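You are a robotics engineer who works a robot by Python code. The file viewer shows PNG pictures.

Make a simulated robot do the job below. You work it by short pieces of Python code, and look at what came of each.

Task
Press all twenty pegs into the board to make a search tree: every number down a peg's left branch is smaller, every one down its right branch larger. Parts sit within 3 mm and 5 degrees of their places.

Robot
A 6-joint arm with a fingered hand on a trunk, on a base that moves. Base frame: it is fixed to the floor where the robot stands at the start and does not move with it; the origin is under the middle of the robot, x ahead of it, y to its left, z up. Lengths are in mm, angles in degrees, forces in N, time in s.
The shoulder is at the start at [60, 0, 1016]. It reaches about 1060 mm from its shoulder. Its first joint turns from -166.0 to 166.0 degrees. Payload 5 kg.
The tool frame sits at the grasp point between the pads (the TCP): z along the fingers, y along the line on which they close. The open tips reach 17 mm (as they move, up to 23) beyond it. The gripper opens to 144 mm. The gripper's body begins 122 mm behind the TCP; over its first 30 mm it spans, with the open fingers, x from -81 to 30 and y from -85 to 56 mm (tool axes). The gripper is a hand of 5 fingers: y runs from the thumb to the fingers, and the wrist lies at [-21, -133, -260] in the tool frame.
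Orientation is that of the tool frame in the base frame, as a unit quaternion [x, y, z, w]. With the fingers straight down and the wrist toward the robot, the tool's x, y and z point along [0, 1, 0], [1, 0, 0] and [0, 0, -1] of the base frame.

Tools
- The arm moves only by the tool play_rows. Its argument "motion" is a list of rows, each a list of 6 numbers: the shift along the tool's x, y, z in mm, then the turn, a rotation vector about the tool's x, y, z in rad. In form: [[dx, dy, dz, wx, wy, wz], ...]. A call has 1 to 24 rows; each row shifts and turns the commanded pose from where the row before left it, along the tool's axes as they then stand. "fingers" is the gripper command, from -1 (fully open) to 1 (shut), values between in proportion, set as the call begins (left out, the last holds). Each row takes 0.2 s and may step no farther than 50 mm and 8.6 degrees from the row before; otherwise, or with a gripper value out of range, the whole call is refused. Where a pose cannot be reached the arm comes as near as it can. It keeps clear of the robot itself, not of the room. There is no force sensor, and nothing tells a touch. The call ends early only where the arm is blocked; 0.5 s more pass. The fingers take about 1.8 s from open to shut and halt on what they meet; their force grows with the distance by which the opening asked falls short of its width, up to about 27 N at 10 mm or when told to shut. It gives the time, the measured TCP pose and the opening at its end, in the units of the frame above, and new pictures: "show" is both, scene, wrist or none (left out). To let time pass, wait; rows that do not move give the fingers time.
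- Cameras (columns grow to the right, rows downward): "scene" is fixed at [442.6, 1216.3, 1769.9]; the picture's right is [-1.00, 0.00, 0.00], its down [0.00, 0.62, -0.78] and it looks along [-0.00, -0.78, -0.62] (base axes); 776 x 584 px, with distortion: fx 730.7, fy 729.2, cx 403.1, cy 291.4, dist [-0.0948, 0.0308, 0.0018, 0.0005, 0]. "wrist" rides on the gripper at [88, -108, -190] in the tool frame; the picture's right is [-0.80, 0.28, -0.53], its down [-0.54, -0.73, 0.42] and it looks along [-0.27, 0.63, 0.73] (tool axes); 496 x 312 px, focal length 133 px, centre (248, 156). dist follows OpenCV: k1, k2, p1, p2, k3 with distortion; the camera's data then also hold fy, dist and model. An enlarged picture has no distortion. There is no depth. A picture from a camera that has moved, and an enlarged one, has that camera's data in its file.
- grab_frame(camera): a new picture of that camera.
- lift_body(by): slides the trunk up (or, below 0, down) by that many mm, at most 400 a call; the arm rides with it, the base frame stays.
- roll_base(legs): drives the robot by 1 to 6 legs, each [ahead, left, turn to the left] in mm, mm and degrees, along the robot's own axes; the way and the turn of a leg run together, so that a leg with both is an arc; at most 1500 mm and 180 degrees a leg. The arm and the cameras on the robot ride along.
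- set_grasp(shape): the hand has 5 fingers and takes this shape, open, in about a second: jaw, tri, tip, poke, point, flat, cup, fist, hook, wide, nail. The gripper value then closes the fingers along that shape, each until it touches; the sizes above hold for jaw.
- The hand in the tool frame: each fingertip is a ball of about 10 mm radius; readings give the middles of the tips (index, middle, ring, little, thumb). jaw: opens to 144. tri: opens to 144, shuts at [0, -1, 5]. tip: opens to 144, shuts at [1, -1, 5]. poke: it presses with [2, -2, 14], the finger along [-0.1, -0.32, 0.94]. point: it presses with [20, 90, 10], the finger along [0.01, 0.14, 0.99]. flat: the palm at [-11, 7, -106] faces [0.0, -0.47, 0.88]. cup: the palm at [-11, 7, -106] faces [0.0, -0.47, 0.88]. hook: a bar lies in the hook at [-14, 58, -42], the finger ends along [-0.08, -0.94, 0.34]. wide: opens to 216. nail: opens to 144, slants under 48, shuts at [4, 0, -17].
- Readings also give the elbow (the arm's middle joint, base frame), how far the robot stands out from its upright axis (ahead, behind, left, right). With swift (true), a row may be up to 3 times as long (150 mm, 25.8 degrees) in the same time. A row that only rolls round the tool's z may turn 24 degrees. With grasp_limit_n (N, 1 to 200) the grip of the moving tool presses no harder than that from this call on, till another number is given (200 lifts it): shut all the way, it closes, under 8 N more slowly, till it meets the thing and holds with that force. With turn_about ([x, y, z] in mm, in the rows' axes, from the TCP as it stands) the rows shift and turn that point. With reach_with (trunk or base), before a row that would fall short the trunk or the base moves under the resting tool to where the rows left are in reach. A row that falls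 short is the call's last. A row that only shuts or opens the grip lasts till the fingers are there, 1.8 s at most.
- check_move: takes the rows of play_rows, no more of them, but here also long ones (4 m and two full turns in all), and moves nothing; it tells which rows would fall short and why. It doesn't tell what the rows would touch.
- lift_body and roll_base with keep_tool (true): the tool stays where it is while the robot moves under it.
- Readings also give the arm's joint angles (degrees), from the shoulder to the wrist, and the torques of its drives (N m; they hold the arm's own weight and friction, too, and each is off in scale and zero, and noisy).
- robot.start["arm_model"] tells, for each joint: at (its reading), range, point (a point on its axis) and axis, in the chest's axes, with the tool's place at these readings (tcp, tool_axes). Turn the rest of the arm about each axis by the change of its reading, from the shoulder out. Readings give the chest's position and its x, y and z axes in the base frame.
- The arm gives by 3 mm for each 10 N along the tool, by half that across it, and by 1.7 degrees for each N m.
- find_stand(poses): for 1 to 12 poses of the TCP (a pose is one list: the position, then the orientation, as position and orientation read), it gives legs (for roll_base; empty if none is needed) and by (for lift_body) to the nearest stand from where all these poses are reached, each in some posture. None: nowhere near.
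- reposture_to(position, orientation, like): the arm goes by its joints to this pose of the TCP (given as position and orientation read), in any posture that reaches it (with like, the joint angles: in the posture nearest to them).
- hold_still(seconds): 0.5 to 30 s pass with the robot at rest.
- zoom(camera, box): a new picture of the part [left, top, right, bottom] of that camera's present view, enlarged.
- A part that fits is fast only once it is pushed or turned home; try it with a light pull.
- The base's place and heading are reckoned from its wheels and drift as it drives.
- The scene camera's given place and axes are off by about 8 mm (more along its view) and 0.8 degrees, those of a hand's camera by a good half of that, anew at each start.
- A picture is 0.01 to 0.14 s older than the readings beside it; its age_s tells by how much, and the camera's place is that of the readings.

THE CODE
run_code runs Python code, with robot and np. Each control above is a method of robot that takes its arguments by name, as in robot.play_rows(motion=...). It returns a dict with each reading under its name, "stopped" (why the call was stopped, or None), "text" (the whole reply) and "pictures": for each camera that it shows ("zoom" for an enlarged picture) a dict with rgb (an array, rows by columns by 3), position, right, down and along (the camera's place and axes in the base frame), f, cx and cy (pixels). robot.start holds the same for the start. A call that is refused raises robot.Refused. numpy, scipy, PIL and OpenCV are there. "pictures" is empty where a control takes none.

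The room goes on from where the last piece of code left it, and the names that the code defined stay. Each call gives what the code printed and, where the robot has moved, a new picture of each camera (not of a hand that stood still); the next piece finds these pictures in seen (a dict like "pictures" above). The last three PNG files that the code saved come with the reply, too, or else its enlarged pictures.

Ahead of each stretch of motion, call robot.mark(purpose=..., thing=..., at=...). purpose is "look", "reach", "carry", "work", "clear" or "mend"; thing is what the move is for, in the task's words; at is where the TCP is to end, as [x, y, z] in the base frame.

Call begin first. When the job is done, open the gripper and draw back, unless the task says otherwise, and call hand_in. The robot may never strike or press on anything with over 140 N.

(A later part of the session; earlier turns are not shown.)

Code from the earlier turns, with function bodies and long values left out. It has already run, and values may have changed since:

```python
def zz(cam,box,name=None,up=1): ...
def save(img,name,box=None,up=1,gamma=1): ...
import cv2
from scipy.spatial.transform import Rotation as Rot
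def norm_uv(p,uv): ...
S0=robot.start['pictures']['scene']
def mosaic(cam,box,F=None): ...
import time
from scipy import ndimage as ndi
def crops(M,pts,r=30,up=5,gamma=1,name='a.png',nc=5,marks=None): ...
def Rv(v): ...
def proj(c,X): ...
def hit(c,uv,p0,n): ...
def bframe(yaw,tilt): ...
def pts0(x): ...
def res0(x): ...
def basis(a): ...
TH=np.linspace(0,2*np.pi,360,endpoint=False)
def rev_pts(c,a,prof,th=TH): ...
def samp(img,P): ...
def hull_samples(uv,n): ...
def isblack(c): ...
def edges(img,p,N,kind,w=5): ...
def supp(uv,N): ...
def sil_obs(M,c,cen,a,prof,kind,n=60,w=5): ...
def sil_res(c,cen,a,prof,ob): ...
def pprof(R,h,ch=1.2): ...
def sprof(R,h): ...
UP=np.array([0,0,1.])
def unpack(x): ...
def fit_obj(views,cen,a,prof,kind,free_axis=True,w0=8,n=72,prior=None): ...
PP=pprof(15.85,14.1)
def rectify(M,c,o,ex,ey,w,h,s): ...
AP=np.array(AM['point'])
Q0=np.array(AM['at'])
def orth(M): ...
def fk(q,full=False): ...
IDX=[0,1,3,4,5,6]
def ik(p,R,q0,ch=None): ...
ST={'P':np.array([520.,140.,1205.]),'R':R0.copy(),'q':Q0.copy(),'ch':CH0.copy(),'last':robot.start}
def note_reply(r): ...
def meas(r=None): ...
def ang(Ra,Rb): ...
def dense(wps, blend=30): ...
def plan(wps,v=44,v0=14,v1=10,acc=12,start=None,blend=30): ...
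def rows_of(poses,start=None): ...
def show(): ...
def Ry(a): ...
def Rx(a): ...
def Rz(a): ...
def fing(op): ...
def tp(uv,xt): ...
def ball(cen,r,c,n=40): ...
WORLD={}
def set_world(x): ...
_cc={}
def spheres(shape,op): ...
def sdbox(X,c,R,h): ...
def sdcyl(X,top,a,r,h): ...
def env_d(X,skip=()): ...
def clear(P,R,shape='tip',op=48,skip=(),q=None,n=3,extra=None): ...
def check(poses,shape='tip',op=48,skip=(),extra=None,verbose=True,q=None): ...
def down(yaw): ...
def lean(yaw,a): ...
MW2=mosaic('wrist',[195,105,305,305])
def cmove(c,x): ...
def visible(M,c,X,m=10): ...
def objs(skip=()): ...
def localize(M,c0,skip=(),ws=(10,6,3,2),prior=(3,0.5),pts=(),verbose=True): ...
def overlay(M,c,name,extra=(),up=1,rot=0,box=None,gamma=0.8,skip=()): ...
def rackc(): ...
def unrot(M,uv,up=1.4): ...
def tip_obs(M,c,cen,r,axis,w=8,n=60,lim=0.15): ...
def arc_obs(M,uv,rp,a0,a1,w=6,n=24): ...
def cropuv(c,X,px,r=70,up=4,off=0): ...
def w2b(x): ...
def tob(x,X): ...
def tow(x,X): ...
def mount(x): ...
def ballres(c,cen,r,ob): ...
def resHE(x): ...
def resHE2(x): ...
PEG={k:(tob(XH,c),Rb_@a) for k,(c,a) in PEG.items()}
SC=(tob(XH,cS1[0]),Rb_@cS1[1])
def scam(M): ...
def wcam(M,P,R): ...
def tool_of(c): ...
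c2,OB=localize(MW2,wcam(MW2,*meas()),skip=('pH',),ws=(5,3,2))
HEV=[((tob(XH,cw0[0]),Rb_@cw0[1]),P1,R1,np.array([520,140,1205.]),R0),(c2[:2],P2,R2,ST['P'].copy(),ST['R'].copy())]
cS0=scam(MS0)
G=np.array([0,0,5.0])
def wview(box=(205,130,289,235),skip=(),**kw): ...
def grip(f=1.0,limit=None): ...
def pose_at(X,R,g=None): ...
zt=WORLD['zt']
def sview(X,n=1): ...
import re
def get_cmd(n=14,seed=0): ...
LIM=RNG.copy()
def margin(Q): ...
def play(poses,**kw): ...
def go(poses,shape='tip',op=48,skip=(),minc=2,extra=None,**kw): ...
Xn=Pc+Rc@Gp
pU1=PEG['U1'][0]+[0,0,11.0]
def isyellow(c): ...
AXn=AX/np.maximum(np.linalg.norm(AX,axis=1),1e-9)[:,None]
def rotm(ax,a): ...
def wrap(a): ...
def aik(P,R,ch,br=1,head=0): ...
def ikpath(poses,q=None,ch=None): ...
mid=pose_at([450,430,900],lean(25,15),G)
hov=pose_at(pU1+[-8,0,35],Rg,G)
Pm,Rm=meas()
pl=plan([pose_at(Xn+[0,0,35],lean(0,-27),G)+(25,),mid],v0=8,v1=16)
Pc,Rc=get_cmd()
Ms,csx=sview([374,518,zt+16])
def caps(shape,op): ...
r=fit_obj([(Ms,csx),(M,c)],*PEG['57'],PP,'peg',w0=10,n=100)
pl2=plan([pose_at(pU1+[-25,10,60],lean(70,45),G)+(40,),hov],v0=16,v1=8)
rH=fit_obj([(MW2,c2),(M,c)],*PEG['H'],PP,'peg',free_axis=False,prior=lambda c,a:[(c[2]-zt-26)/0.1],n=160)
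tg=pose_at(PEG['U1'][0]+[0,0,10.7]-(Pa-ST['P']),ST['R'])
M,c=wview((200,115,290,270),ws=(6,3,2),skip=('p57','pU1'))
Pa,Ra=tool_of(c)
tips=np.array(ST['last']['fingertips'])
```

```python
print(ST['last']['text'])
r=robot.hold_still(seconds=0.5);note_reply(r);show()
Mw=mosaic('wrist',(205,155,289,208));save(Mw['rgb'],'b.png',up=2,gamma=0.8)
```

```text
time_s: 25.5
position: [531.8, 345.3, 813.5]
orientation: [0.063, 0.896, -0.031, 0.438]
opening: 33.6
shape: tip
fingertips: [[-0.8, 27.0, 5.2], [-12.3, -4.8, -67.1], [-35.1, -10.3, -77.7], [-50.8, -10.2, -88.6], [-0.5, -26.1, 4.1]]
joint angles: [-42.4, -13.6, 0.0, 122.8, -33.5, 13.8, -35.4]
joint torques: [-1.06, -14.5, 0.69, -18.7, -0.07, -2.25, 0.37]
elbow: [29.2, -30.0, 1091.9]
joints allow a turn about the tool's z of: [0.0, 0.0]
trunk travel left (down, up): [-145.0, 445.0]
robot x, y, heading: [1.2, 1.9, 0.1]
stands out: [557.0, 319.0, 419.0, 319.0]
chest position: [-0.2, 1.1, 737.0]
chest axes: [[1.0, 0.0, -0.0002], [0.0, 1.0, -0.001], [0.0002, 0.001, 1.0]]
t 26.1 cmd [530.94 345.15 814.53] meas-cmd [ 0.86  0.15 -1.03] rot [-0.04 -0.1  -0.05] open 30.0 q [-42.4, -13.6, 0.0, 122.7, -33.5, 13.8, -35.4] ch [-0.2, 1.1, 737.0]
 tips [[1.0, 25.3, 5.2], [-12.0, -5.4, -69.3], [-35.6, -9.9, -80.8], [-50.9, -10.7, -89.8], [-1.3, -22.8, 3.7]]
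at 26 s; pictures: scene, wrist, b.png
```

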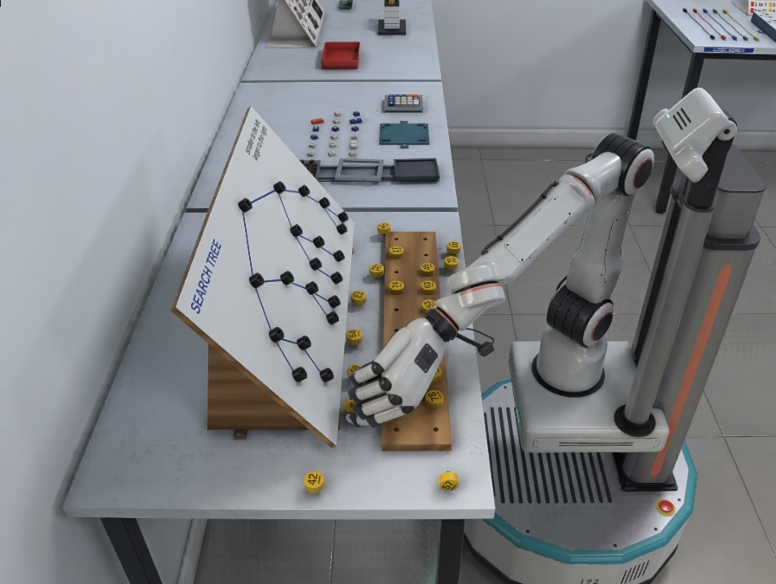

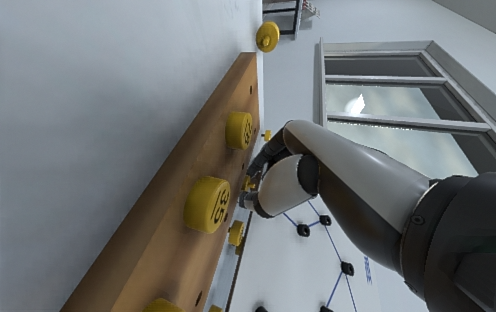

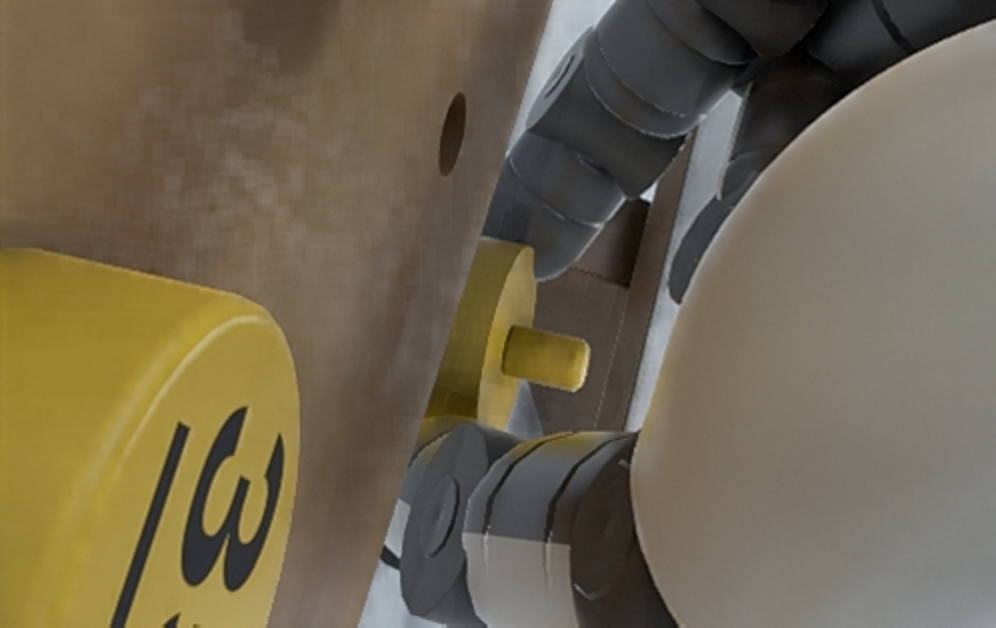

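```python
PEG.pop('U1');tips=np.array(ST['last']['fingertips']);Gq=tips[[0,4]].mean(0);X0_=ST['P']+ST['R']@Gq
def held(cT,aT): 
    Bq=basis(aT);return np.array([np.r_[cT-7*aT+Bq[:,:2]@[9*np.cos(t),9*np.sin(t)],8] for t in np.linspace(0,2*np.pi,10,endpoint=False)]+[np.r_[cT-22*aT,4.2]])
aT=ST['R'].T@-UP;cT=Gq+10*aT
Xs=np.array([478,510,zt+16+6])
wps=[pose_at(X0_+[-10,0,25],lean(82,51),Gq)+(20,),pose_at([490,400,zt+85],lean(55,25),Gq)+(80,),pose_at([478,505,zt+55],lean(8,-28),Gq)+(40,),pose_at(Xs,lean(0,-37),Gq)]
pl=plan(wps,v=42,v0=7,v1=8)
robot.mark(purpose='carry',thing='upside-down peg, to turn it over',at=pl[-1][0].tolist())
go(pl,op=28,extra=held(cT,aT));show()
Ms,csx=sview(Xs);save(Ms['rgb'],'a.png',up=1.2)
M,c=wview((215,60,400,208),ws=(6,3,2));Pa,Ra=tool_of(c);print(Pa-ST['P'])
r=fit_obj([(Ms,csx),(M,c)],Pa+Ra@cT,Ra@aT,PP,'peg',w0=10,n=100);print(r[0],r[1],r[3],r[4],'tool',(r[0]-Pa)@Ra,r[1]@Ra,'lowest',rev_pts(r[0],r[1],PP)[:,2].min()-zt)
crops(M,[proj(c,r[0]-7*r[1])],r=100,up=3,name='b.png',nc=1,marks=[np.vstack([r[2][1][0],proj(c,rev_pts(r[0],r[1],[(4,-25),(3,-26)],TH[::15]))])])
```

```text
20 rows ikerr 0.0 dq 10.3 qmin [-50. -15.   0.  90. -38.  15. -43.] qmax [-42.   2.   0. 122. -22.  60.  68.] [(4.9, 'table', 'held', 19), (10.0, 'rack', 'tmid', 0), (12.9, 'board', 'held', 1), (18.6, 'p48', 'ttip', 0), (38.7, 'p57', 'tmid', 19)]
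t 30.5 cmd [476.75 507.44 825.17] meas-cmd [ 0.65  0.66 -0.47] rot [ 0.02 -0.26 -0.  ] open 31.5 q [-49.6, -1.4, 0.0, 106.8, -27.2, 29.9, 68.4] ch [-0.1, 1.4, 737.0]
 tips [[0.8, 24.8, 5.2], [-11.5, -3.0, -84.2], [-35.7, -6.1, -92.5], [-51.0, -7.8, -99.6], [-0.9, -23.9, 3.5]]
loc [ 0.28  2.03  0.09  0.12 -0.12 -0.15] sd [0.49 1.37 0.29 0.24 0.1  0.13] med 0.15 n 81 3
[-0.36  0.52 -1.63]
[477.57 522.06 820.35] [-0.01  1.   -0.01] [0.04 0.03 0.07 0.17 0.21] 0.19143939789924502 tool [ 9.32  1.2  11.05] [ 0.79 -0.01  0.61] lowest 4.987017614467732
at 31 s; pictures: scene, wrist, a.png, b.png
```

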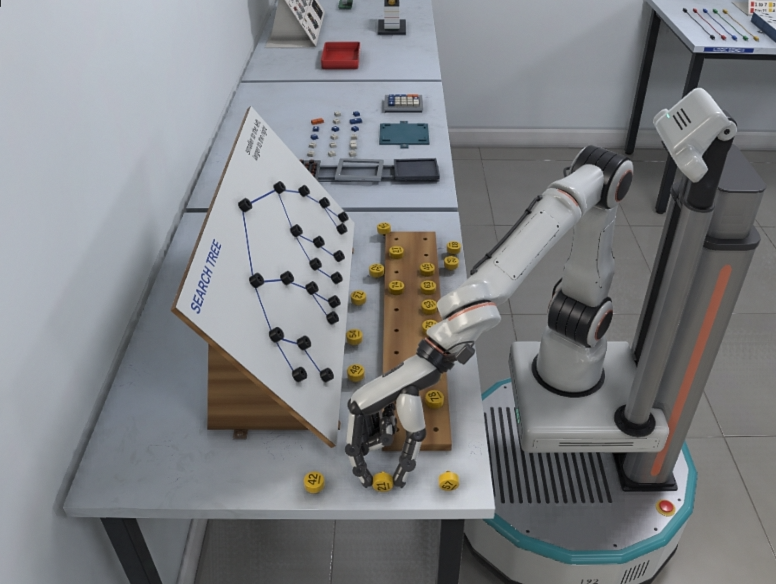

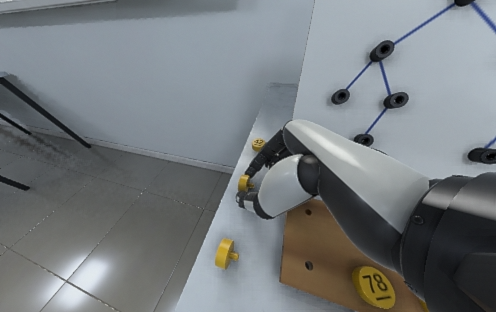

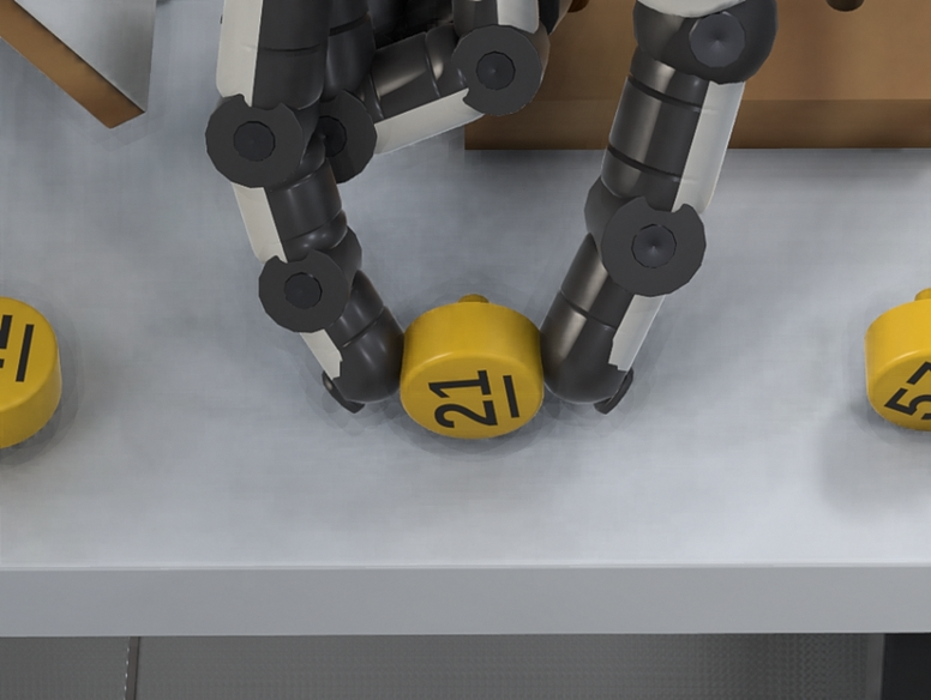

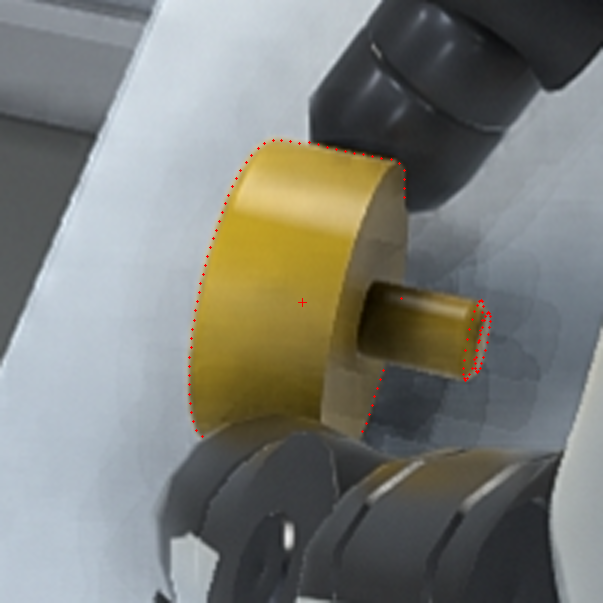

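```python
tg=(ST['P']-[0,0,4.9],ST['R'])
robot.mark(purpose='carry',thing='peg 21, onto its rim',at=tg[0].tolist())
go(plan([tg],v=4,v0=3,v1=2,acc=2),op=28);show()
robot.mark(purpose='clear',thing='peg 21',at=tg[0].tolist())
grip(fing(40));show()
Ms,csx=sview(Xs);save(Ms['rgb'],'a.png',up=1.2)
M,c=wview((195,60,400,280),ws=(6,3,2));Pa,Ra=tool_of(c);print(Pa-ST['P'])
r=fit_obj([(Ms,csx),(M,c)],r[0]-[0,0,5],r[1],PP,'peg',w0=10,n=100);print(r[0],r[1],r[3],r[4],r[0][2]-zt);PEG['21']=r[:2]
HEV.append((c[:2],*meas(),ST['P'].copy(),ST['R'].copy()))
save(robot.grab_frame(camera='wrist')['pictures']['wrist']['rgb'],'b.png',up=2)
```

```text
2 rows ikerr 0.0 dq 0.4 qmin [-50.  -1.   0. 107. -27.  29.  69.] qmax [-50.  -1.   0. 107. -27.  30.  69.] [(6.9, 'table', 'itip', 1), (11.3, 'rack', 'l2', 1), (26.9, 'board', 'r2', 1), (36.6, 'p57', 'tmid', 1)]
t 31.3 cmd [476.75 507.44 820.27] meas-cmd [ 0.35  0.66 -1.17] rot [-0.08 -0.21  0.1 ] open 31.5 q [-49.5, -1.2, 0.0, 107.2, -27.3, 29.4, 68.8] ch [-0.1, 1.4, 737.0]
 tips [[0.8, 24.8, 5.2], [-11.5, -3.0, -84.2], [-35.7, -6.1, -92.5], [-51.0, -7.8, -99.6], [-0.9, -23.9, 3.5]]
t 32.8 cmd [476.75 507.44 820.27] meas-cmd [ 0.35  0.66 -0.97] rot [-0.08 -0.21  0.1 ] open 41.3 q [-49.5, -1.2, 0.0, 107.1, -27.3, 29.4, 68.7] ch [-0.1, 1.4, 737.0]
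 tips [[0.7, 30.8, 6.0], [-13.3, -4.0, -71.6], [-34.7, -10.2, -82.1], [-52.1, -11.9, -88.8], [-0.2, -31.3, 4.0]]
loc [ 1.05  0.47 -0.62  0.13 -0.15 -0.08] sd [0.26 0.37 0.1  0.07 0.05 0.03] med 0.15 n 119 4
[ 0.23  0.08 -0.56]
[478.93 521.17 814.69] [-0.02  1.   -0.04] [0.04 0.02 0.05 0.13 0.15] 0.23663690808524507 15.162675591644302
at 33 s; pictures: scene, wrist, a.png, b.png
```

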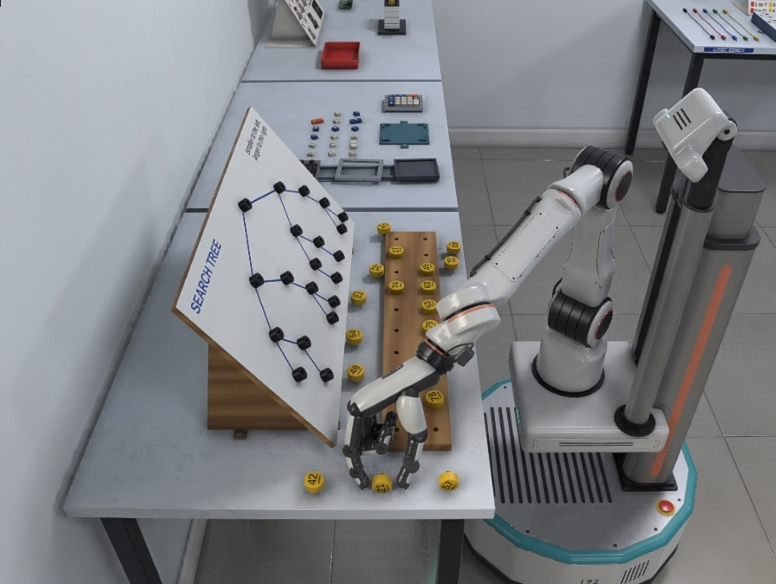

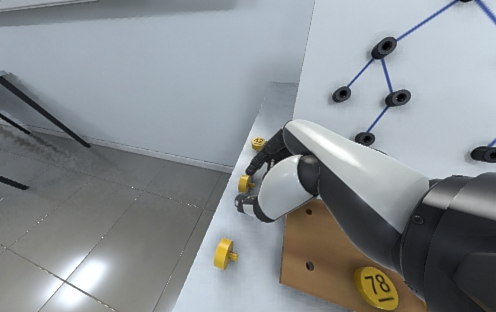

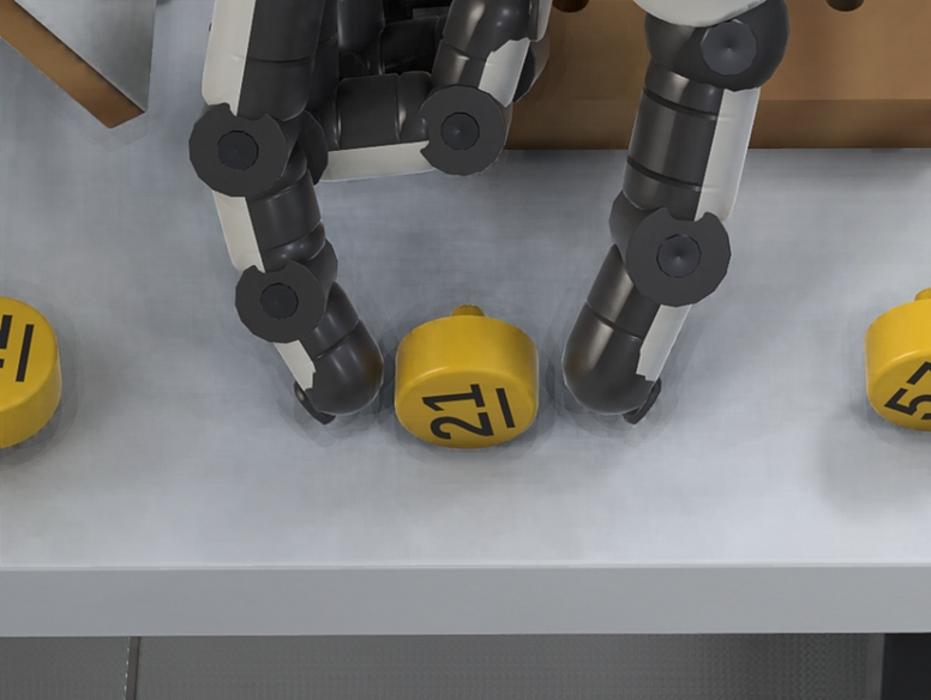

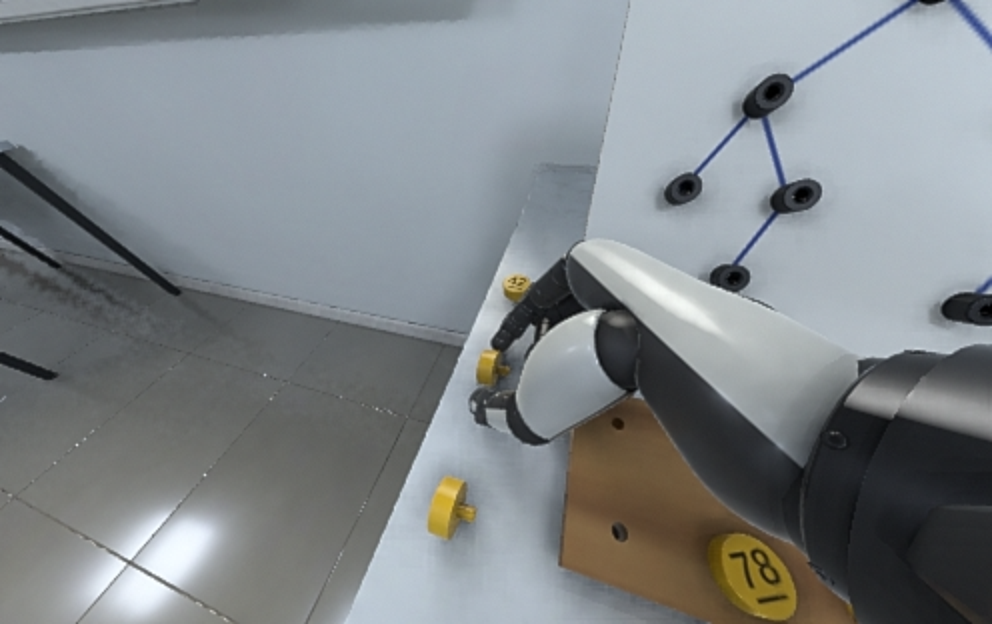

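```python
Wf=robot.grab_frame(camera='wrist')['pictures']['wrist'];cf=wcam(Wf,Pa,Ra)
for n,uv in [('base1',(180,295)),('base2',(460,346)),('leg1',(178,292)),('leg2',(50,377)),('leg3',(60,266))]: print(n,hit(cf,np.array(uv)/2,[0,0,0],UP))
print('supp back upper',hit(cS0,np.array([165,895])/.6,[0,392,0],np.array([0,1.,0])))
ro,Rr=WORLD['rack'];Bm=WORLD['B'];bo=WORLD['bo']
for n,uv in [('TL back',(29,773)),('BL back',(604,1264))]: print(n,(hit(cS0,np.array(uv)/.6,bo-330*Bm[:,0],Bm[:,0])-bo)@Bm)
print('right supp foot',hit(cS0,np.array([682,572])/.6,[0,0,zt],UP),bo)
def unrot2(M,uv): return unrot(M,uv,2)
for n,uv in [('wall line a',(0,292)),('wall line b',(150,325))]: print(n,hit(c2,unrot(MW2,uv),[0,0,zt],UP))
p=zz('scene',[0,230,260,584]);save(p['rgb'],'a.png')
p=zz('wrist',[0,0,248,312]);save(p['rgb'],'b.png',up=2)
```

```text
base1 [ 904.44 2667.14    0.  ]
base2 [989.31 879.23   0.  ]
leg1 [ 920.91 2709.63    0.  ]
leg2 [ 332.52 2696.01    0.  ]
leg3 [ 903.95 3901.33    0.  ]
supp back upper [748.33 392.   999.89]
TL back [-330.    359.7   -10.47]
BL back [-330.     -0.11  -11.19]
right supp foot [ 560.72 -131.44  799.53] [557.48 120.72 831.65]
wall line a [1038.88  487.04  799.53]
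wall line b [967.63 399.76 799.53]
at 33 s; pictures: a.png, b.png
```

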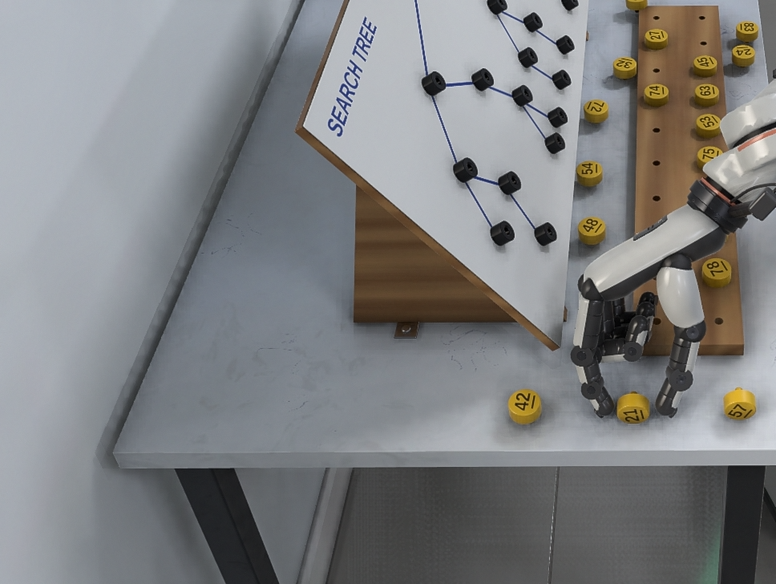

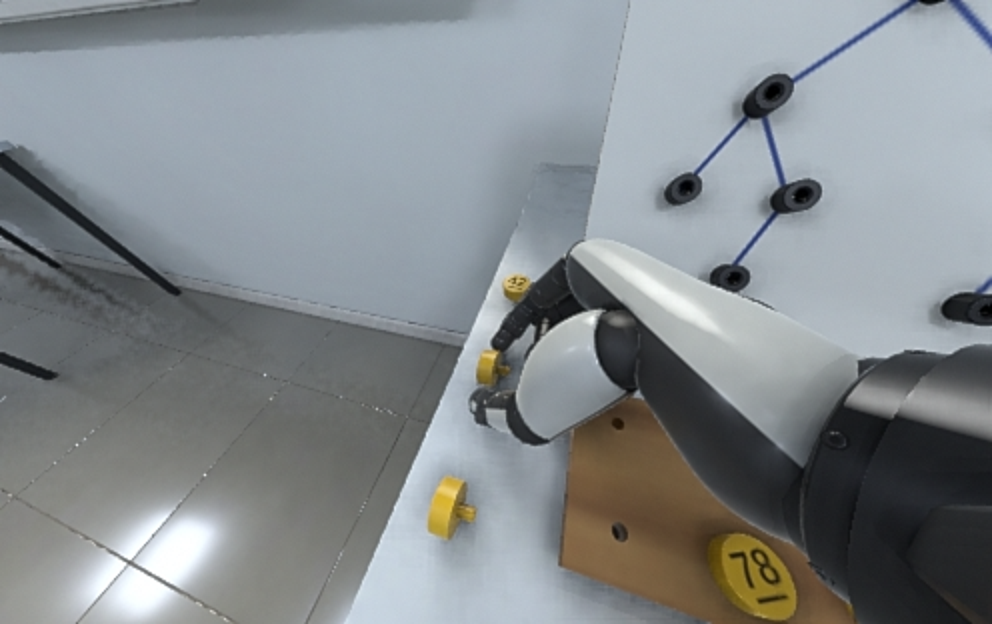

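```python
def fkv(Q):
    Q=np.atleast_2d(Q);R=np.tile(np.eye(3),(len(Q),1,1));t=np.zeros((len(Q),3));pts=[];axs=[]
    for i in range(7):
        pts.append(R@AP[i]+t);axs.append(R@AXn[i])
        if i==2: continue
        Ri=rotm(AXn[i],np.radians(Q[:,i]-Q0[i]));t=np.einsum('nij,nj->ni',R,AP[i]-Ri@AP[i])+t;R=R@Ri
    return np.stack(pts,1),np.stack(axs,1)
def arm_spheres(Q,ch,head=0):
    p,a=fkv(Q);S=[];rad=[]
    for t in np.linspace(0,1,7): S.append(p[:,1]+(p[:,3]-p[:,1])*t);rad.append(72)
    e2=p[:,4]-a[:,4]*110
    for t in np.linspace(0,1,10): S.append(e2+(p[:,5]-e2)*t);rad.append(56)
    for sgn in(1,-1): S.append(p[:,5]+sgn*a[:,5]*22);rad.append(60)
    return np.stack(S,1)@Rz(head).T+ch,np.array(rad,float)
p=zz('scene',[330,80,730,500]);c=scam(p);im=p['rgb'].copy()
A,rad=arm_spheres(ST['q'],ST['ch']);S,N=spheres('tip',41);X=np.vstack([A[0],Pa+S[:,:3]@Ra.T]);rr=np.r_[rad,S[:,3]]
im=cv2.resize(im,None,fx=2,fy=2,interpolation=cv2.INTER_CUBIC);m=np.zeros(im.shape[:2],np.uint8)
for x,r_ in zip(X,rr): u=proj(c,x)*2;cv2.circle(m,(int(u[0]),int(u[1])),int(2*r_*c[2]/((x-c[0])@c[1][:,2])),255,-1)
im[(m>0)&~ndi.binary_erosion(m>0,iterations=1)]=[255,0,0];save(im,'a.png')
```

```text
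at 33 s; pictures: a.png
```

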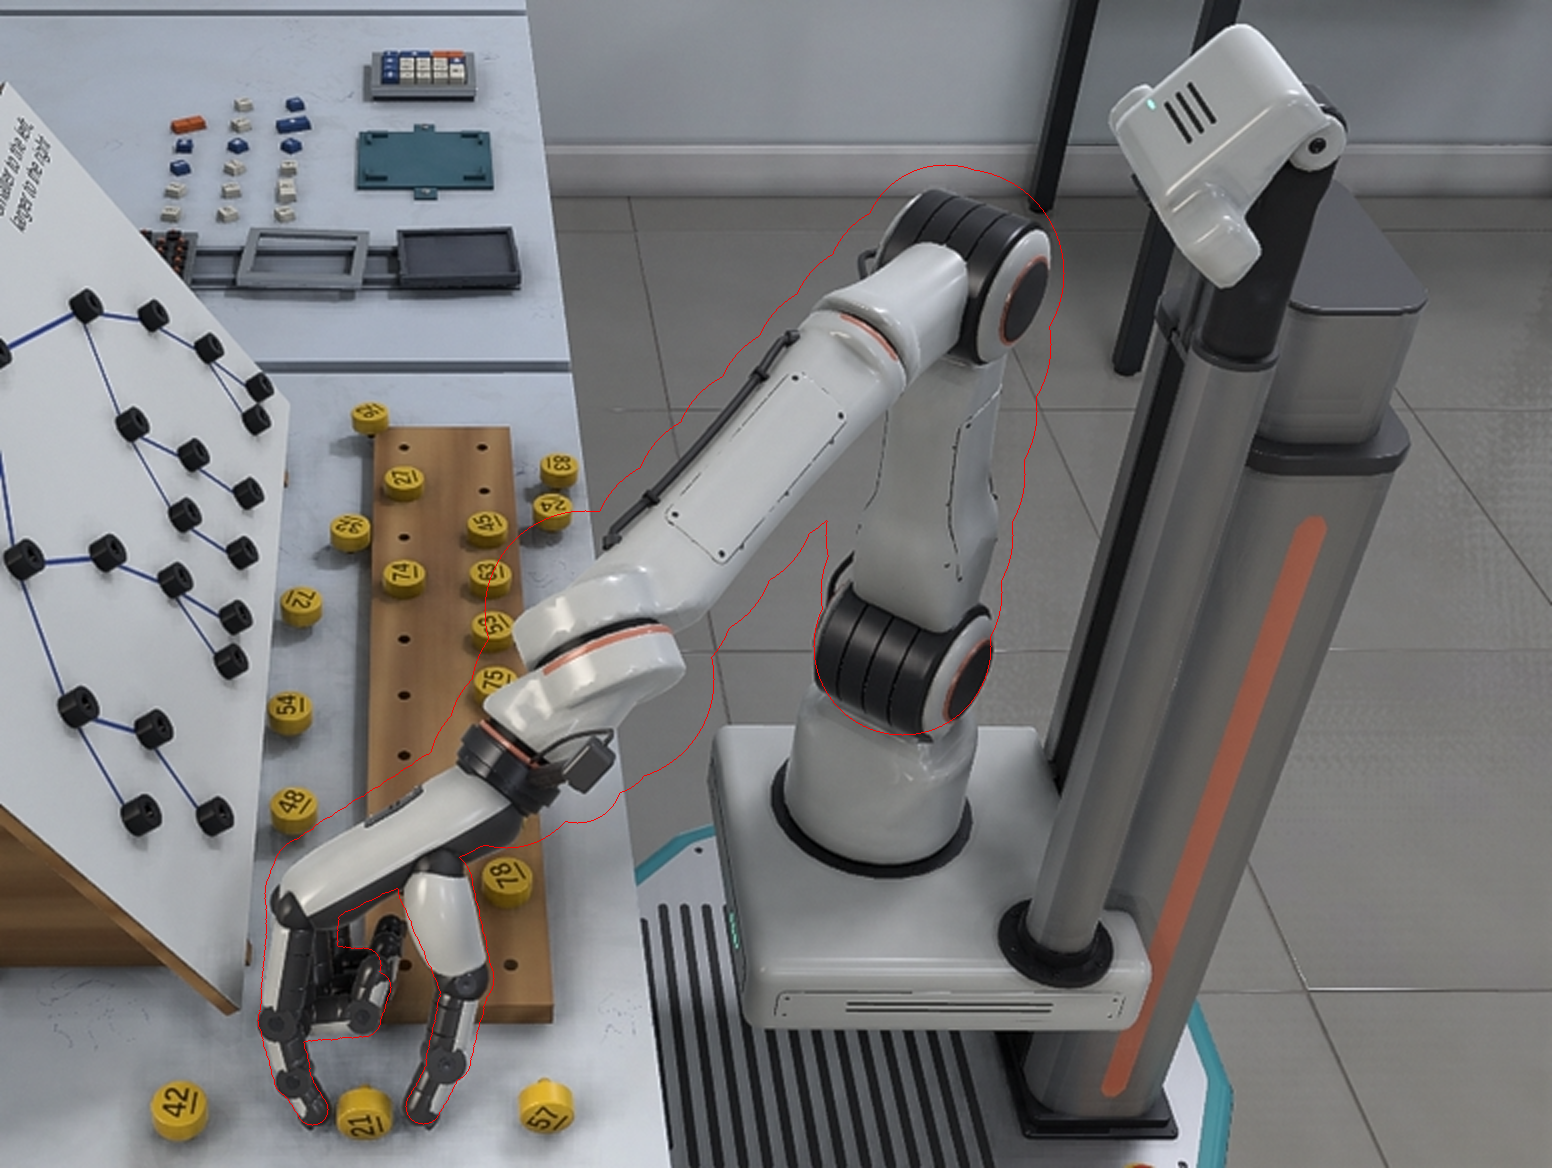

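```python
def sd_support(X,vc):
    ro,Rr=WORLD['rack'];Y=(X-WORLD['bo']*[1,1,0])@Rr;V=np.array([[0,799.],[231,799],[183,1068]])
    p=Y[:,[0,2]];dmin=np.full(len(X),1e9);ins=np.ones(len(X),bool)
    for i in range(3):
        a,b=V[i],V[(i+1)%3];e=b-a;w=p-a;t=((w@e)/(e@e)).clip(0,1);dmin=np.minimum(dmin,np.linalg.norm(w-t[:,None]*e,axis=1));ins&=(e[0]*w[:,1]-e[1]*w[:,0])>0
    q=np.stack([np.where(ins,-dmin,dmin),abs(Y[:,1]-vc)-9],1);return np.linalg.norm(np.maximum(q,0),axis=1)+np.minimum(q.max(1),0)
def env_d(X,skip=(),only=None):
    B=WORLD['B'];bo=WORLD['bo'];zt=WORLD['zt'];ro,Rr=WORLD['rack'];D={}
    D['table']=sdbox(X,ro*[1,1,0]+Rr@[219,-723,zt-18],Rr,np.array([338,1155,18]))
    D['board']=sdbox(X,bo+B@[0,180,-6],B,np.array([330.5,180,6]))
    D['suppL']=sd_support(X,260.5);D['wall']=993-X[:,0]
    if only=='big': return D
    D['rack']=sdbox(X,ro-[0,0,9],Rr,np.array([58,315.2,9]));D['suppR']=sd_support(X,-260.5)
    for k,s in WORLD['sock'].items():
        if 's'+k not in skip: D['s'+k]=sdcyl(X,s,B[:,2],11,14)
    for k,(c,a) in PEG.items():
        if 'p'+k not in skip: D['p'+k]=np.minimum(sdcyl(X,c,a,16,14),sdcyl(X,c,a,4,26))
    return D
def body(poses,Q,ch,head,shape='tip',op=44,extra=None):
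    S,N=spheres(shape,op);N=list(N)
    if extra is not None: S=np.vstack([S,extra]);N+=['held']*len(extra)
    P=np.array([p[0] for p in poses]);R=np.array([p[1] for p in poses]);X=P[:,None]+np.einsum('nij,kj->nki',R,S[:,:3]);rad=S[:,3]
    if Q is not None: A,ra=arm_spheres(Q,ch,head);X=np.concatenate([X,A],1);rad=np.r_[rad,ra];N+=['upper']*7+['fore']*10+['wr']*2
    return X,rad,N
def clr(poses,Q,ch,head,shape='tip',op=44,skip=(),extra=None,only=None):
    X,rad,N=body(poses,Q,ch,head,shape,op,extra);out=[]
    for k,dv in env_d(X.reshape(-1,3),skip,only).items():
        if k in skip: continue
        dv=dv.reshape(X.shape[:2])-rad;i,j=np.unravel_index(dv.argmin(),dv.shape);out.append((round(float(dv[i,j]),1),k,N[j],int(i)))
    return sorted(out)
def check(poses,shape='tip',op=48,skip=(),extra=None,verbose=True,q=None):
    Q,E=ikpath(poses,q);b=clr(poses,Q,ST['ch'],ST.get('head',0),shape,op,skip,extra)[:5];dq=np.abs(np.diff(np.vstack([ST['q'] if q is None else q,Q]),axis=0)).max()
    if verbose: print(len(poses),'rows dq',round(dq,1),'qmin',Q.min(0).round()[IDX],'qmax',Q.max(0).round()[IDX],b)
    return b,Q,E
pH=PEG['H'][0]-[0,0,7];res=[]
for yaw in range(-130,-59,5):
  for ln in range(48,68,2):
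    ps=pose_at(pH,lean(yaw,ln),G);b=clr([ps],None,None,0,skip=('pH',),only='big',op=46)
    X,rad,N=body([ps],None,None,0,op=46);D=env_d(X[0],only='big');m=np.array([n not in('itip','ttip','idip','tmid') for n in N])
    res.append((min((v-rad)[m].min() for v in D.values()),yaw,ln,b[:4]))
res.sort(key=lambda t:-t[0])
for r in res[:12]: print(r)
```

```text
(np.float64(6.850602452851774), -95, 62, [(6.9, 'suppL', 'wrist', 0), (8.6, 'table', 'ttip', 0), (9.1, 'board', 'l2', 0), (82.1, 'wall', 'wrist', 0)])
(np.float64(6.425904005169663), -100, 62, [(6.4, 'board', 'l2', 0), (8.6, 'table', 'ttip', 0), (23.5, 'suppL', 'wrist', 0), (73.1, 'wall', 'wrist', 0)])
(np.float64(4.533179438302312), -95, 60, [(4.5, 'suppL', 'wrist', 0), (5.9, 'board', 'l2', 0), (8.6, 'table', 'ttip', 0), (87.2, 'wall', 'wrist', 0)])
(np.float64(3.6199952520225906), -105, 62, [(3.6, 'board', 'l2', 0), (8.6, 'table', 'ttip', 0), (40.0, 'suppL', 'wrist', 0), (66.1, 'wall', 'wrist', 0)])
(np.float64(3.352611973011758), -100, 60, [(3.4, 'board', 'l2', 0), (8.6, 'table', 'ttip', 0), (21.1, 'suppL', 'wrist', 0), (78.2, 'wall', 'wrist', 0)])
(np.float64(2.6928969169956574), -110, 64, [(2.7, 'table', 'cam', 0), (3.6, 'board', 'l2', 0), (56.3, 'wall', 'wrist', 0), (59.0, 'suppL', 'wrist', 0)])
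(np.float64(2.6928969169956574), -105, 64, [(2.7, 'table', 'cam', 0), (6.7, 'board', 'l2', 0), (42.4, 'suppL', 'wrist', 0), (61.4, 'wall', 'wrist', 0)])
(np.float64(2.6928969169956574), -100, 64, [(2.7, 'table', 'cam', 0), (9.5, 'board', 'l2', 0), (25.7, 'suppL', 'wrist', 0), (68.4, 'wall', 'wrist', 0)])
(np.float64(2.6928969169956574), -95, 64, [(2.7, 'table', 'cam', 0), (9.1, 'suppL', 'wrist', 0), (12.2, 'board', 'l2', 0), (77.3, 'wall', 'wrist', 0)])
(np.float64(2.140054792321351), -95, 58, [(2.1, 'suppL', 'wrist', 0), (2.9, 'board', 'l2', 0), (8.6, 'table', 'itip', 0), (92.6, 'wall', 'wrist', 0)])
(np.float64(0.655075164105309), -110, 62, [(0.7, 'board', 'l2', 0), (8.6, 'table', 'ttip', 0), (56.5, 'suppL', 'wrist', 0), (60.9, 'wall', 'wrist', 0)])
(np.float64(0.5951588938055146), -105, 60, [(0.6, 'board', 'l2', 0), (8.6, 'table', 'ttip', 0), (37.5, 'suppL', 'wrist', 0), (71.0, 'wall', 'wrist', 0)])
at 33 s; pictures: none, as the robot has not moved
```

```python
def ltr(yaw,ln,tl):  # tl>0 lifts the thumb side
    R=lean(yaw,ln);return Rv(np.radians(tl)*np.cross(UP,R[:,1]))@R
print(ltr(-90,60,8)[:,1])
res=[]
for tl in(0,5,8,10):
 best=[]
 for yaw in range(-115,-84,3):
  for ln in range(56,72,1):
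    ps=pose_at(pH+[0,0,1],ltr(yaw,ln,tl),G);X,rad,N=body([ps],None,None,0,op=46);D=env_d(X[0],only='big');m=np.array([n not in('itip','ttip','idip','tmid') for n in N])
    dd={k:(v-rad)[m].min() for k,v in D.items()};dd['suppL']-=8
    best.append((round(min(dd.values()),1),yaw,ln,tl))
 best.sort(key=lambda t:-t[0]);b=best[0];print(b,clr([pose_at(pH+[0,0,1],ltr(*b[1:]),G)],None,None,0,skip=('pH',),only='big',op=46))
gH=pose_at(pH+[0,0,1],ltr(-101,65,7),G);res=[]
for head in(0,-45,-90):
 for xb in(500,560,620):
  for yb in(880,940,1000):
   for z in(600,700,800,900):
    ch=np.array([xb,yb,z]);q=aik(*gH,ch,1,head)
    if q[0,3]<0: continue
    X,rad,N=body([gH],q,ch,head);D=env_d(X[0,-19:-2],only='big');dd={k:round(float((v-rad[-19:-2]).min())) for k,v in D.items()}
    res.append((min(dd.values()),head,xb,yb,z,q[0,IDX].round().tolist(),dd))
res.sort(key=lambda t:-t[0])
for r in res[:25]: print(r)
```

```text
[ 0.   -0.99 -0.14]
(np.float64(7.4), -100, 63, 0) [(7.4, 'board', 'l2', 0), (7.9, 'table', 'cam', 0), (24.7, 'suppL', 'wrist', 0), (70.7, 'wall', 'wrist', 0)]
(np.float64(11.6), -97, 64, 5) [(6.7, 'table', 'itip', 0), (11.6, 'board', 'l2', 0), (23.7, 'suppL', 'wrist', 0), (75.0, 'wall', 'wrist', 0)]
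(np.float64(13.9), -97, 65, 8) [(4.9, 'table', 'itip', 0), (13.9, 'board', 'l2', 0), (29.5, 'suppL', 'wrist', 0), (73.6, 'wall', 'wrist', 0)]
(np.float64(13.5), -94, 63, 10) [(3.7, 'table', 'itip', 0), (13.5, 'board', 'l2', 0), (22.2, 'suppL', 'wrist', 0), (83.5, 'wall', 'wrist', 0)]
(35, 0, 620, 1000, 900, [75.0, 53.0, 59.0, -95.0, 85.0, 2.0], {'table': 110, 'board': 41, 'suppL': 35, 'wall': 74})
(32, 0, 620, 940, 800, [73.0, 37.0, 72.0, -95.0, 88.0, -2.0], {'table': 110, 'board': 42, 'suppL': 32, 'wall': 74})
(32, 0, 620, 1000, 800, [75.0, 48.0, 53.0, -94.0, 90.0, -11.0], {'table': 110, 'board': 59, 'suppL': 32, 'wall': 74})
(30, -45, 620, 940, 800, [26.0, 31.0, 82.0, -96.0, 89.0, 1.0], {'table': 110, 'board': 30, 'suppL': 30, 'wall': 74})
(30, -45, 620, 1000, 800, [27.0, 41.0, 65.0, -95.0, 90.0, -5.0], {'table': 110, 'board': 44, 'suppL': 30, 'wall': 74})
(29, 0, 620, 880, 800, [72.0, 27.0, 87.0, -96.0, 87.0, 4.0], {'table': 110, 'board': 29, 'suppL': 32, 'wall': 74})
(28, 0, 560, 1000, 900, [70.0, 57.0, 52.0, -96.0, 91.0, -2.0], {'table': 110, 'board': 35, 'suppL': 28, 'wall': 74})
(28, 0, 620, 940, 700, [73.0, 34.0, 62.0, -95.0, 94.0, -17.0], {'table': 110, 'board': 63, 'suppL': 28, 'wall': 74})
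(28, 0, 620, 1000, 700, [75.0, 49.0, 37.0, -95.0, 97.0, -28.0], {'table': 95, 'board': 83, 'suppL': 28, 'wall': 74})
(27, 0, 620, 880, 700, [72.0, 23.0, 78.0, -95.0, 93.0, -11.0], {'table': 110, 'board': 50, 'suppL': 27, 'wall': 74})
(26, -45, 620, 1000, 700, [27.0, 39.0, 54.0, -95.0, 97.0, -20.0], {'table': 110, 'board': 65, 'suppL': 26, 'wall': 74})
(25, 0, 560, 940, 800, [68.0, 40.0, 66.0, -96.0, 94.0, -5.0], {'table': 110, 'board': 34, 'suppL': 25, 'wall': 74})
(25, -45, 620, 940, 700, [26.0, 27.0, 72.0, -96.0, 95.0, -13.0], {'table': 110, 'board': 50, 'suppL': 25, 'wall': 74})
(25, -45, 620, 1000, 900, [27.0, 46.0, 71.0, -96.0, 85.0, 7.0], {'table': 110, 'board': 25, 'suppL': 34, 'wall': 74})
(25, -90, 620, 1000, 800, [-22.0, 40.0, 66.0, -96.0, 95.0, -5.0], {'table': 111, 'board': 34, 'suppL': 25, 'wall': 74})
(24, 0, 560, 1000, 800, [70.0, 53.0, 44.0, -96.0, 97.0, -15.0], {'table': 110, 'board': 53, 'suppL': 24, 'wall': 74})
(24, 0, 620, 940, 600, [73.0, 37.0, 43.0, -96.0, 103.0, -35.0], {'table': 67, 'board': 90, 'suppL': 24, 'wall': 74})
(24, -45, 620, 880, 700, [24.0, 18.0, 86.0, -96.0, 96.0, -8.0], {'table': 110, 'board': 39, 'suppL': 24, 'wall': 74})
(23, 0, 620, 880, 600, [72.0, 24.0, 64.0, -96.0, 101.0, -27.0], {'table': 99, 'board': 74, 'suppL': 23, 'wall': 74})
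(22, -45, 560, 1000, 800, [23.0, 45.0, 58.0, -97.0, 97.0, -9.0], {'table': 110, 'board': 37, 'suppL': 22, 'wall': 74})
(22, -45, 620, 1000, 600, [27.0, 46.0, 29.0, -99.0, 107.0, -42.0], {'table': 41, 'board': 96, 'suppL': 22, 'wall': 74})
(21, 0, 620, 940, 900, [73.0, 42.0, 77.0, -97.0, 83.0, 10.0], {'table': 110, 'board': 21, 'suppL': 36, 'wall': 74})
(21, -45, 620, 940, 600, [26.0, 28.0, 57.0, -98.0, 103.0, -30.0], {'table': 89, 'board': 74, 'suppL': 21, 'wall': 74})
(20, 0, 500, 1000, 900, [66.0, 63.0, 41.0, -97.0, 99.0, -9.0], {'table': 110, 'board': 32, 'suppL': 20, 'wall': 74})
(20, 0, 560, 940, 700, [68.0, 38.0, 55.0, -97.0, 101.0, -20.0], {'table': 110, 'board': 55, 'suppL': 20, 'wall': 74})
at 33 s; pictures: none, as the robot has not moved
```

```python
from scipy.optimize import minimize
chH=np.array([600,950,737.]);RH=ltr(-99,64.5,7);gH=pose_at(pH+[0,0,1],RH,G)
def wp(v): return pose_at(v[:3],ltr(*v[3:6]),G)
preH=pose_at(pH+[0,0,1]+np.array([45,-6,22]),ltr(-99,62,7),G)
entry=np.array([850,600,900,-25,45,0.])
def interp_poses(W,n=5):
    out=[]
    for a,b in zip(W[:-1],W[1:]):
        rv=Rot.from_matrix(a[1].T@b[1]).as_rotvec()
        for t in np.linspace(0,1,n+1)[1:]: out.append((a[0]+(b[0]-a[0])*t,a[1]@Rv(rv*t)))
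    return out
def costH(x,verbose=False):
    W=[wp(entry)]+[wp(v) for v in x.reshape(-1,6)]+[preH];ps=interp_poses(W)
    Q=aik(np.array([p[0] for p in ps]),np.array([p[1] for p in ps]),chH);X,rad,N=body(ps,Q,chH,0,op=46)
    D=env_d(X.reshape(-1,3),only='big');dm=np.stack([(v.reshape(X.shape[:2])-rad).min(1) for v in D.values()])
    L=sum(np.sqrt(np.sum((a[0]-b[0])**2)+(4*ang(a[1],b[1]))**2) for a,b in zip(W[:-1],W[1:]))
    if verbose: print(dm.round(),Q[:,IDX].round(),L)
    return (np.maximum(0,42-dm)**2).sum()/40+L/8+np.maximum(0,12-np.minimum(Q-LIM[:,0],LIM[:,1]-Q)[:,IDX]).sum()
x0=np.array([[850,380,870,-40,52,0],[780,250,860,-65,58,3],[710,230,850,-88,61,6]]).ravel().astype(float)
t=time.time();s=minimize(costH,x0,method='L-BFGS-B',options={'maxiter':60,'eps':0.05});xHp=s.x;print(time.time()-t,s.fun,xHp.reshape(-1,6));costH(xHp,True)
cS=(SC[0],SC[1],730.,np.array([0,0.]));print('leg',hit(cS,norm_uv(S0,(464,522))[0]*730,[0,530,0],np.array([0,1.,0])),hit(cS,norm_uv(S0,(439,522))[0]*730,[0,530,0],np.array([0,1.,0])))
```

```text
12.679121494293213 93.96755649879532 [[838.53 323.94 902.52 -50.22  42.49  -5.92]
 [814.71 270.65 892.94 -55.25  46.3   -3.5 ]
 [716.45 230.61 872.42 -75.48  51.27  -0.36]]
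[[ 90.  90.  90.  89.  89.  88.  86.  84.  83.  81.  77.  74.  70.  66.  62.  55.  48.  41.  34.  28.]
 [165. 137. 108.  84.  66.  60.  55.  50.  47.  45.  42.  41.  41.  42.  41.  48.  46.  41.  37.  32.]
 [163. 117.  70.  40.  43.  41.  40.  42.  45.  49.  45.  41.  41.  45.  40.  45.  49.  55.  60.  59.]
 [ 43.  42.  41.  41.  41.  44.  43.  42.  41.  40.  42.  44.  48.  51.  55.  47.  41.  36.  33.  32.]] [[ 50. -34. 123. -41.  47. -35.]
 [ 55. -26. 118. -42.  43. -30.]
 [ 58. -17. 111. -45.  41. -24.]
 [ 61.  -9. 104. -48.  41. -19.]
 [ 63.   0.  94. -51.  43. -15.]
 [ 63.   2.  93. -52.  43. -14.]
 [ 64.   4.  91. -54.  44. -14.]
 [ 64.   6.  89. -55.  45. -13.]
 [ 64.   7.  88. -57.  46. -13.]
 [ 65.   9.  86. -58.  47. -13.]
 [ 65.  11.  84. -62.  50. -11.]
 [ 66.  14.  82. -66.  54.  -9.]
 [ 67.  16.  79. -69.  57.  -8.]
 [ 68.  19.  76. -72.  61.  -7.]
 [ 69.  22.  73. -75.  65.  -7.]
 [ 68.  25.  70. -79.  71.  -8.]
 [ 68.  28.  67. -82.  78. -10.]
 [ 68.  32.  63. -86.  84. -12.]
 [ 69.  36.  58. -90.  91. -15.]
 [ 69.  40.  54. -93.  98. -18.]] 622.8977838499133
leg [346.23 530.   735.35] [386.97 530.   735.24]
at 33 s; pictures: none, as the robot has not moved
```

```python
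Xn=ST['P']+ST['R']@G
trav=pose_at([200,-330,930],ltr(-25,35,0),G)
pl=plan([pose_at(Xn+[0,-4,40],lean(0,-33),G)+(25,),pose_at([450,330,960],lean(0,-5),G)+(150,),pose_at([400,-60,980],lean(-15,15),G)+(200,),trav],v=48,v0=8,v1=16)
b,Q,E=check(pl,op=41);print(Q[:,IDX].round())
for k in (24,len(pl)):
    sub=pl[:k] if k==24 else [pl[i] for i in sorted(set(list(range(0,len(pl),2))+[len(pl)-1]))]
    print(robot.check_move(motion=rows_of(sub))['text'])
```

```text
24 rows dq 11.4 qmin [-50. -45.  89. -56.  32. -68.] qmax [ 63.  -1. 119. -17.  98.  68.] [(5.6, 'p21', 'itip', 0), (14.4, 'table', 'itip', 0), (19.9, 'rack', 'l2', 0), (30.3, 'board', 'r2', 0), (36.8, 'p57', 'tmid', 0)]
[[-50.  -1. 106. -28.  32.  68.]
 [-50.  -1. 102. -29.  37.  64.]
 [-50.  -2.  99. -31.  46.  58.]
 [-49.  -4.  96. -34.  57.  50.]
 [-49.  -6.  92. -39.  67.  42.]
 [-48.  -7.  90. -43.  77.  34.]
 [-47.  -9.  89. -48.  84.  28.]
 [-45. -12.  89. -51.  90.  22.]
 [-42. -15.  90. -54.  94.  17.]
 [-39. -18.  93. -55.  96.  13.]
 [-34. -22.  95. -56.  97.   8.]
 [-29. -24.  96. -56.  98.   4.]
 [-24. -27.  98. -56.  98.  -2.]
 [-18. -30. 100. -56.  98.  -7.]
 [-11. -32. 102. -55.  97. -12.]
 [ -4. -35. 104. -54.  95. -17.]
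 [  4. -37. 107. -51.  93. -23.]
 [ 13. -40. 109. -48.  89. -29.]
 [ 23. -42. 112. -44.  85. -36.]
 [ 33. -44. 114. -38.  80. -44.]
 [ 45. -45. 116. -30.  74. -53.]
 [ 54. -45. 118. -24.  70. -60.]
 [ 60. -44. 119. -19.  67. -65.]
 [ 63. -44. 119. -17.  65. -68.]]
would fall short: row 13, 14, 15, 16, 17, 18, 19, 20, 21, 22, 23, 24 (row 13: the arm would meet the robot's body; short by 26.0 mm and 2.0 degrees; no clear posture reaches the last pose from here; it does with the base 100.0 mm ahead and 0.0 to the left; it does with the tool turned by [14.0, -6.0, 0.0] degrees about the base axes; with reach_with the robot looks for a place from which the rows are in reach)
fingertips at the last pose, as now bent (base frame): [[228.0, -343.0, 929.0], [211.0, -299.0, 1000.0], [200.0, -308.0, 1020.0], [194.0, -315.0, 1037.0], [173.0, -317.0, 931.0]]
would fall short: row 13, 14, 15, 16, 17, 18, 19, 20, 21, 22, 23, 24 (row 13: the arm would meet the robot's body; short by 26.0 mm and 2.0 degrees; no clear posture reaches the last pose from here; it does with the base 100.0 mm ahead and 0.0 to the left; it does with the tool turned by [14.0, -6.0, 0.0] degrees about the base axes; with reach_with the robot looks for a place from which the rows are in reach)
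fingertips at the last pose, as now bent (base frame): [[228.0, -343.0, 929.0], [211.0, -299.0, 1000.0], [200.0, -308.0, 1020.0], [194.0, -315.0, 1037.0], [173.0, -317.0, 931.0]]
at 33 s; pictures: scene, wrist
```

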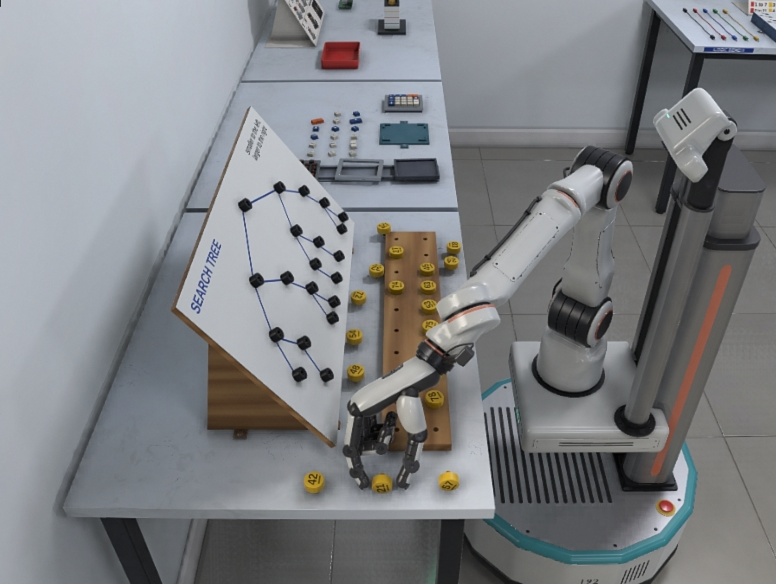

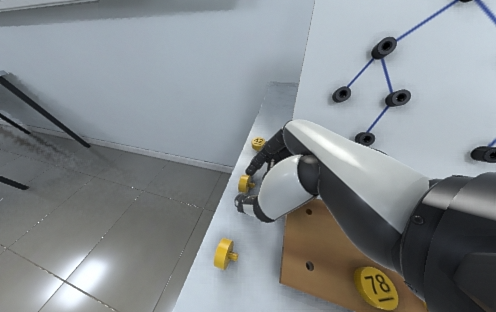

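```python
def reach_txt(pose,via=()):
    return robot.check_move(motion=rows_of(list(via)+[pose]))['text']
def qpose(q):
    p,R=fk(np.array(q,float));return p+ST['ch'],R
SELF={}
for q1 in(-60,-40,-20,0,20,40,55,70,85):
    via=[qpose([-50,-5,0,90,-40,70,40]),qpose([(q1-50)/2,-5,0,90,-40,70,0]),qpose([q1,-5,0,100,-40,70,-20])]
    q2s=list(range(-10,-61,-4));t=robot.check_move(motion=rows_of(via+[qpose([q1,a,0,115,-40,70,-20]) for a in q2s]))['text']
    m=re.search(r'fall short: row (\d+)',t);SELF[q1]=q2s[int(m.group(1))-5] if m else -60;print(q1,SELF[q1],t[:150] if m and int(m.group(1))<6 else '')
```

```text
-60 -60 
-40 -26 
-20 -22 
0 -26 
20 -22 
40 -22 
55 -22 
70 -22 
85 -60
at 33 s; pictures: scene, wrist
```

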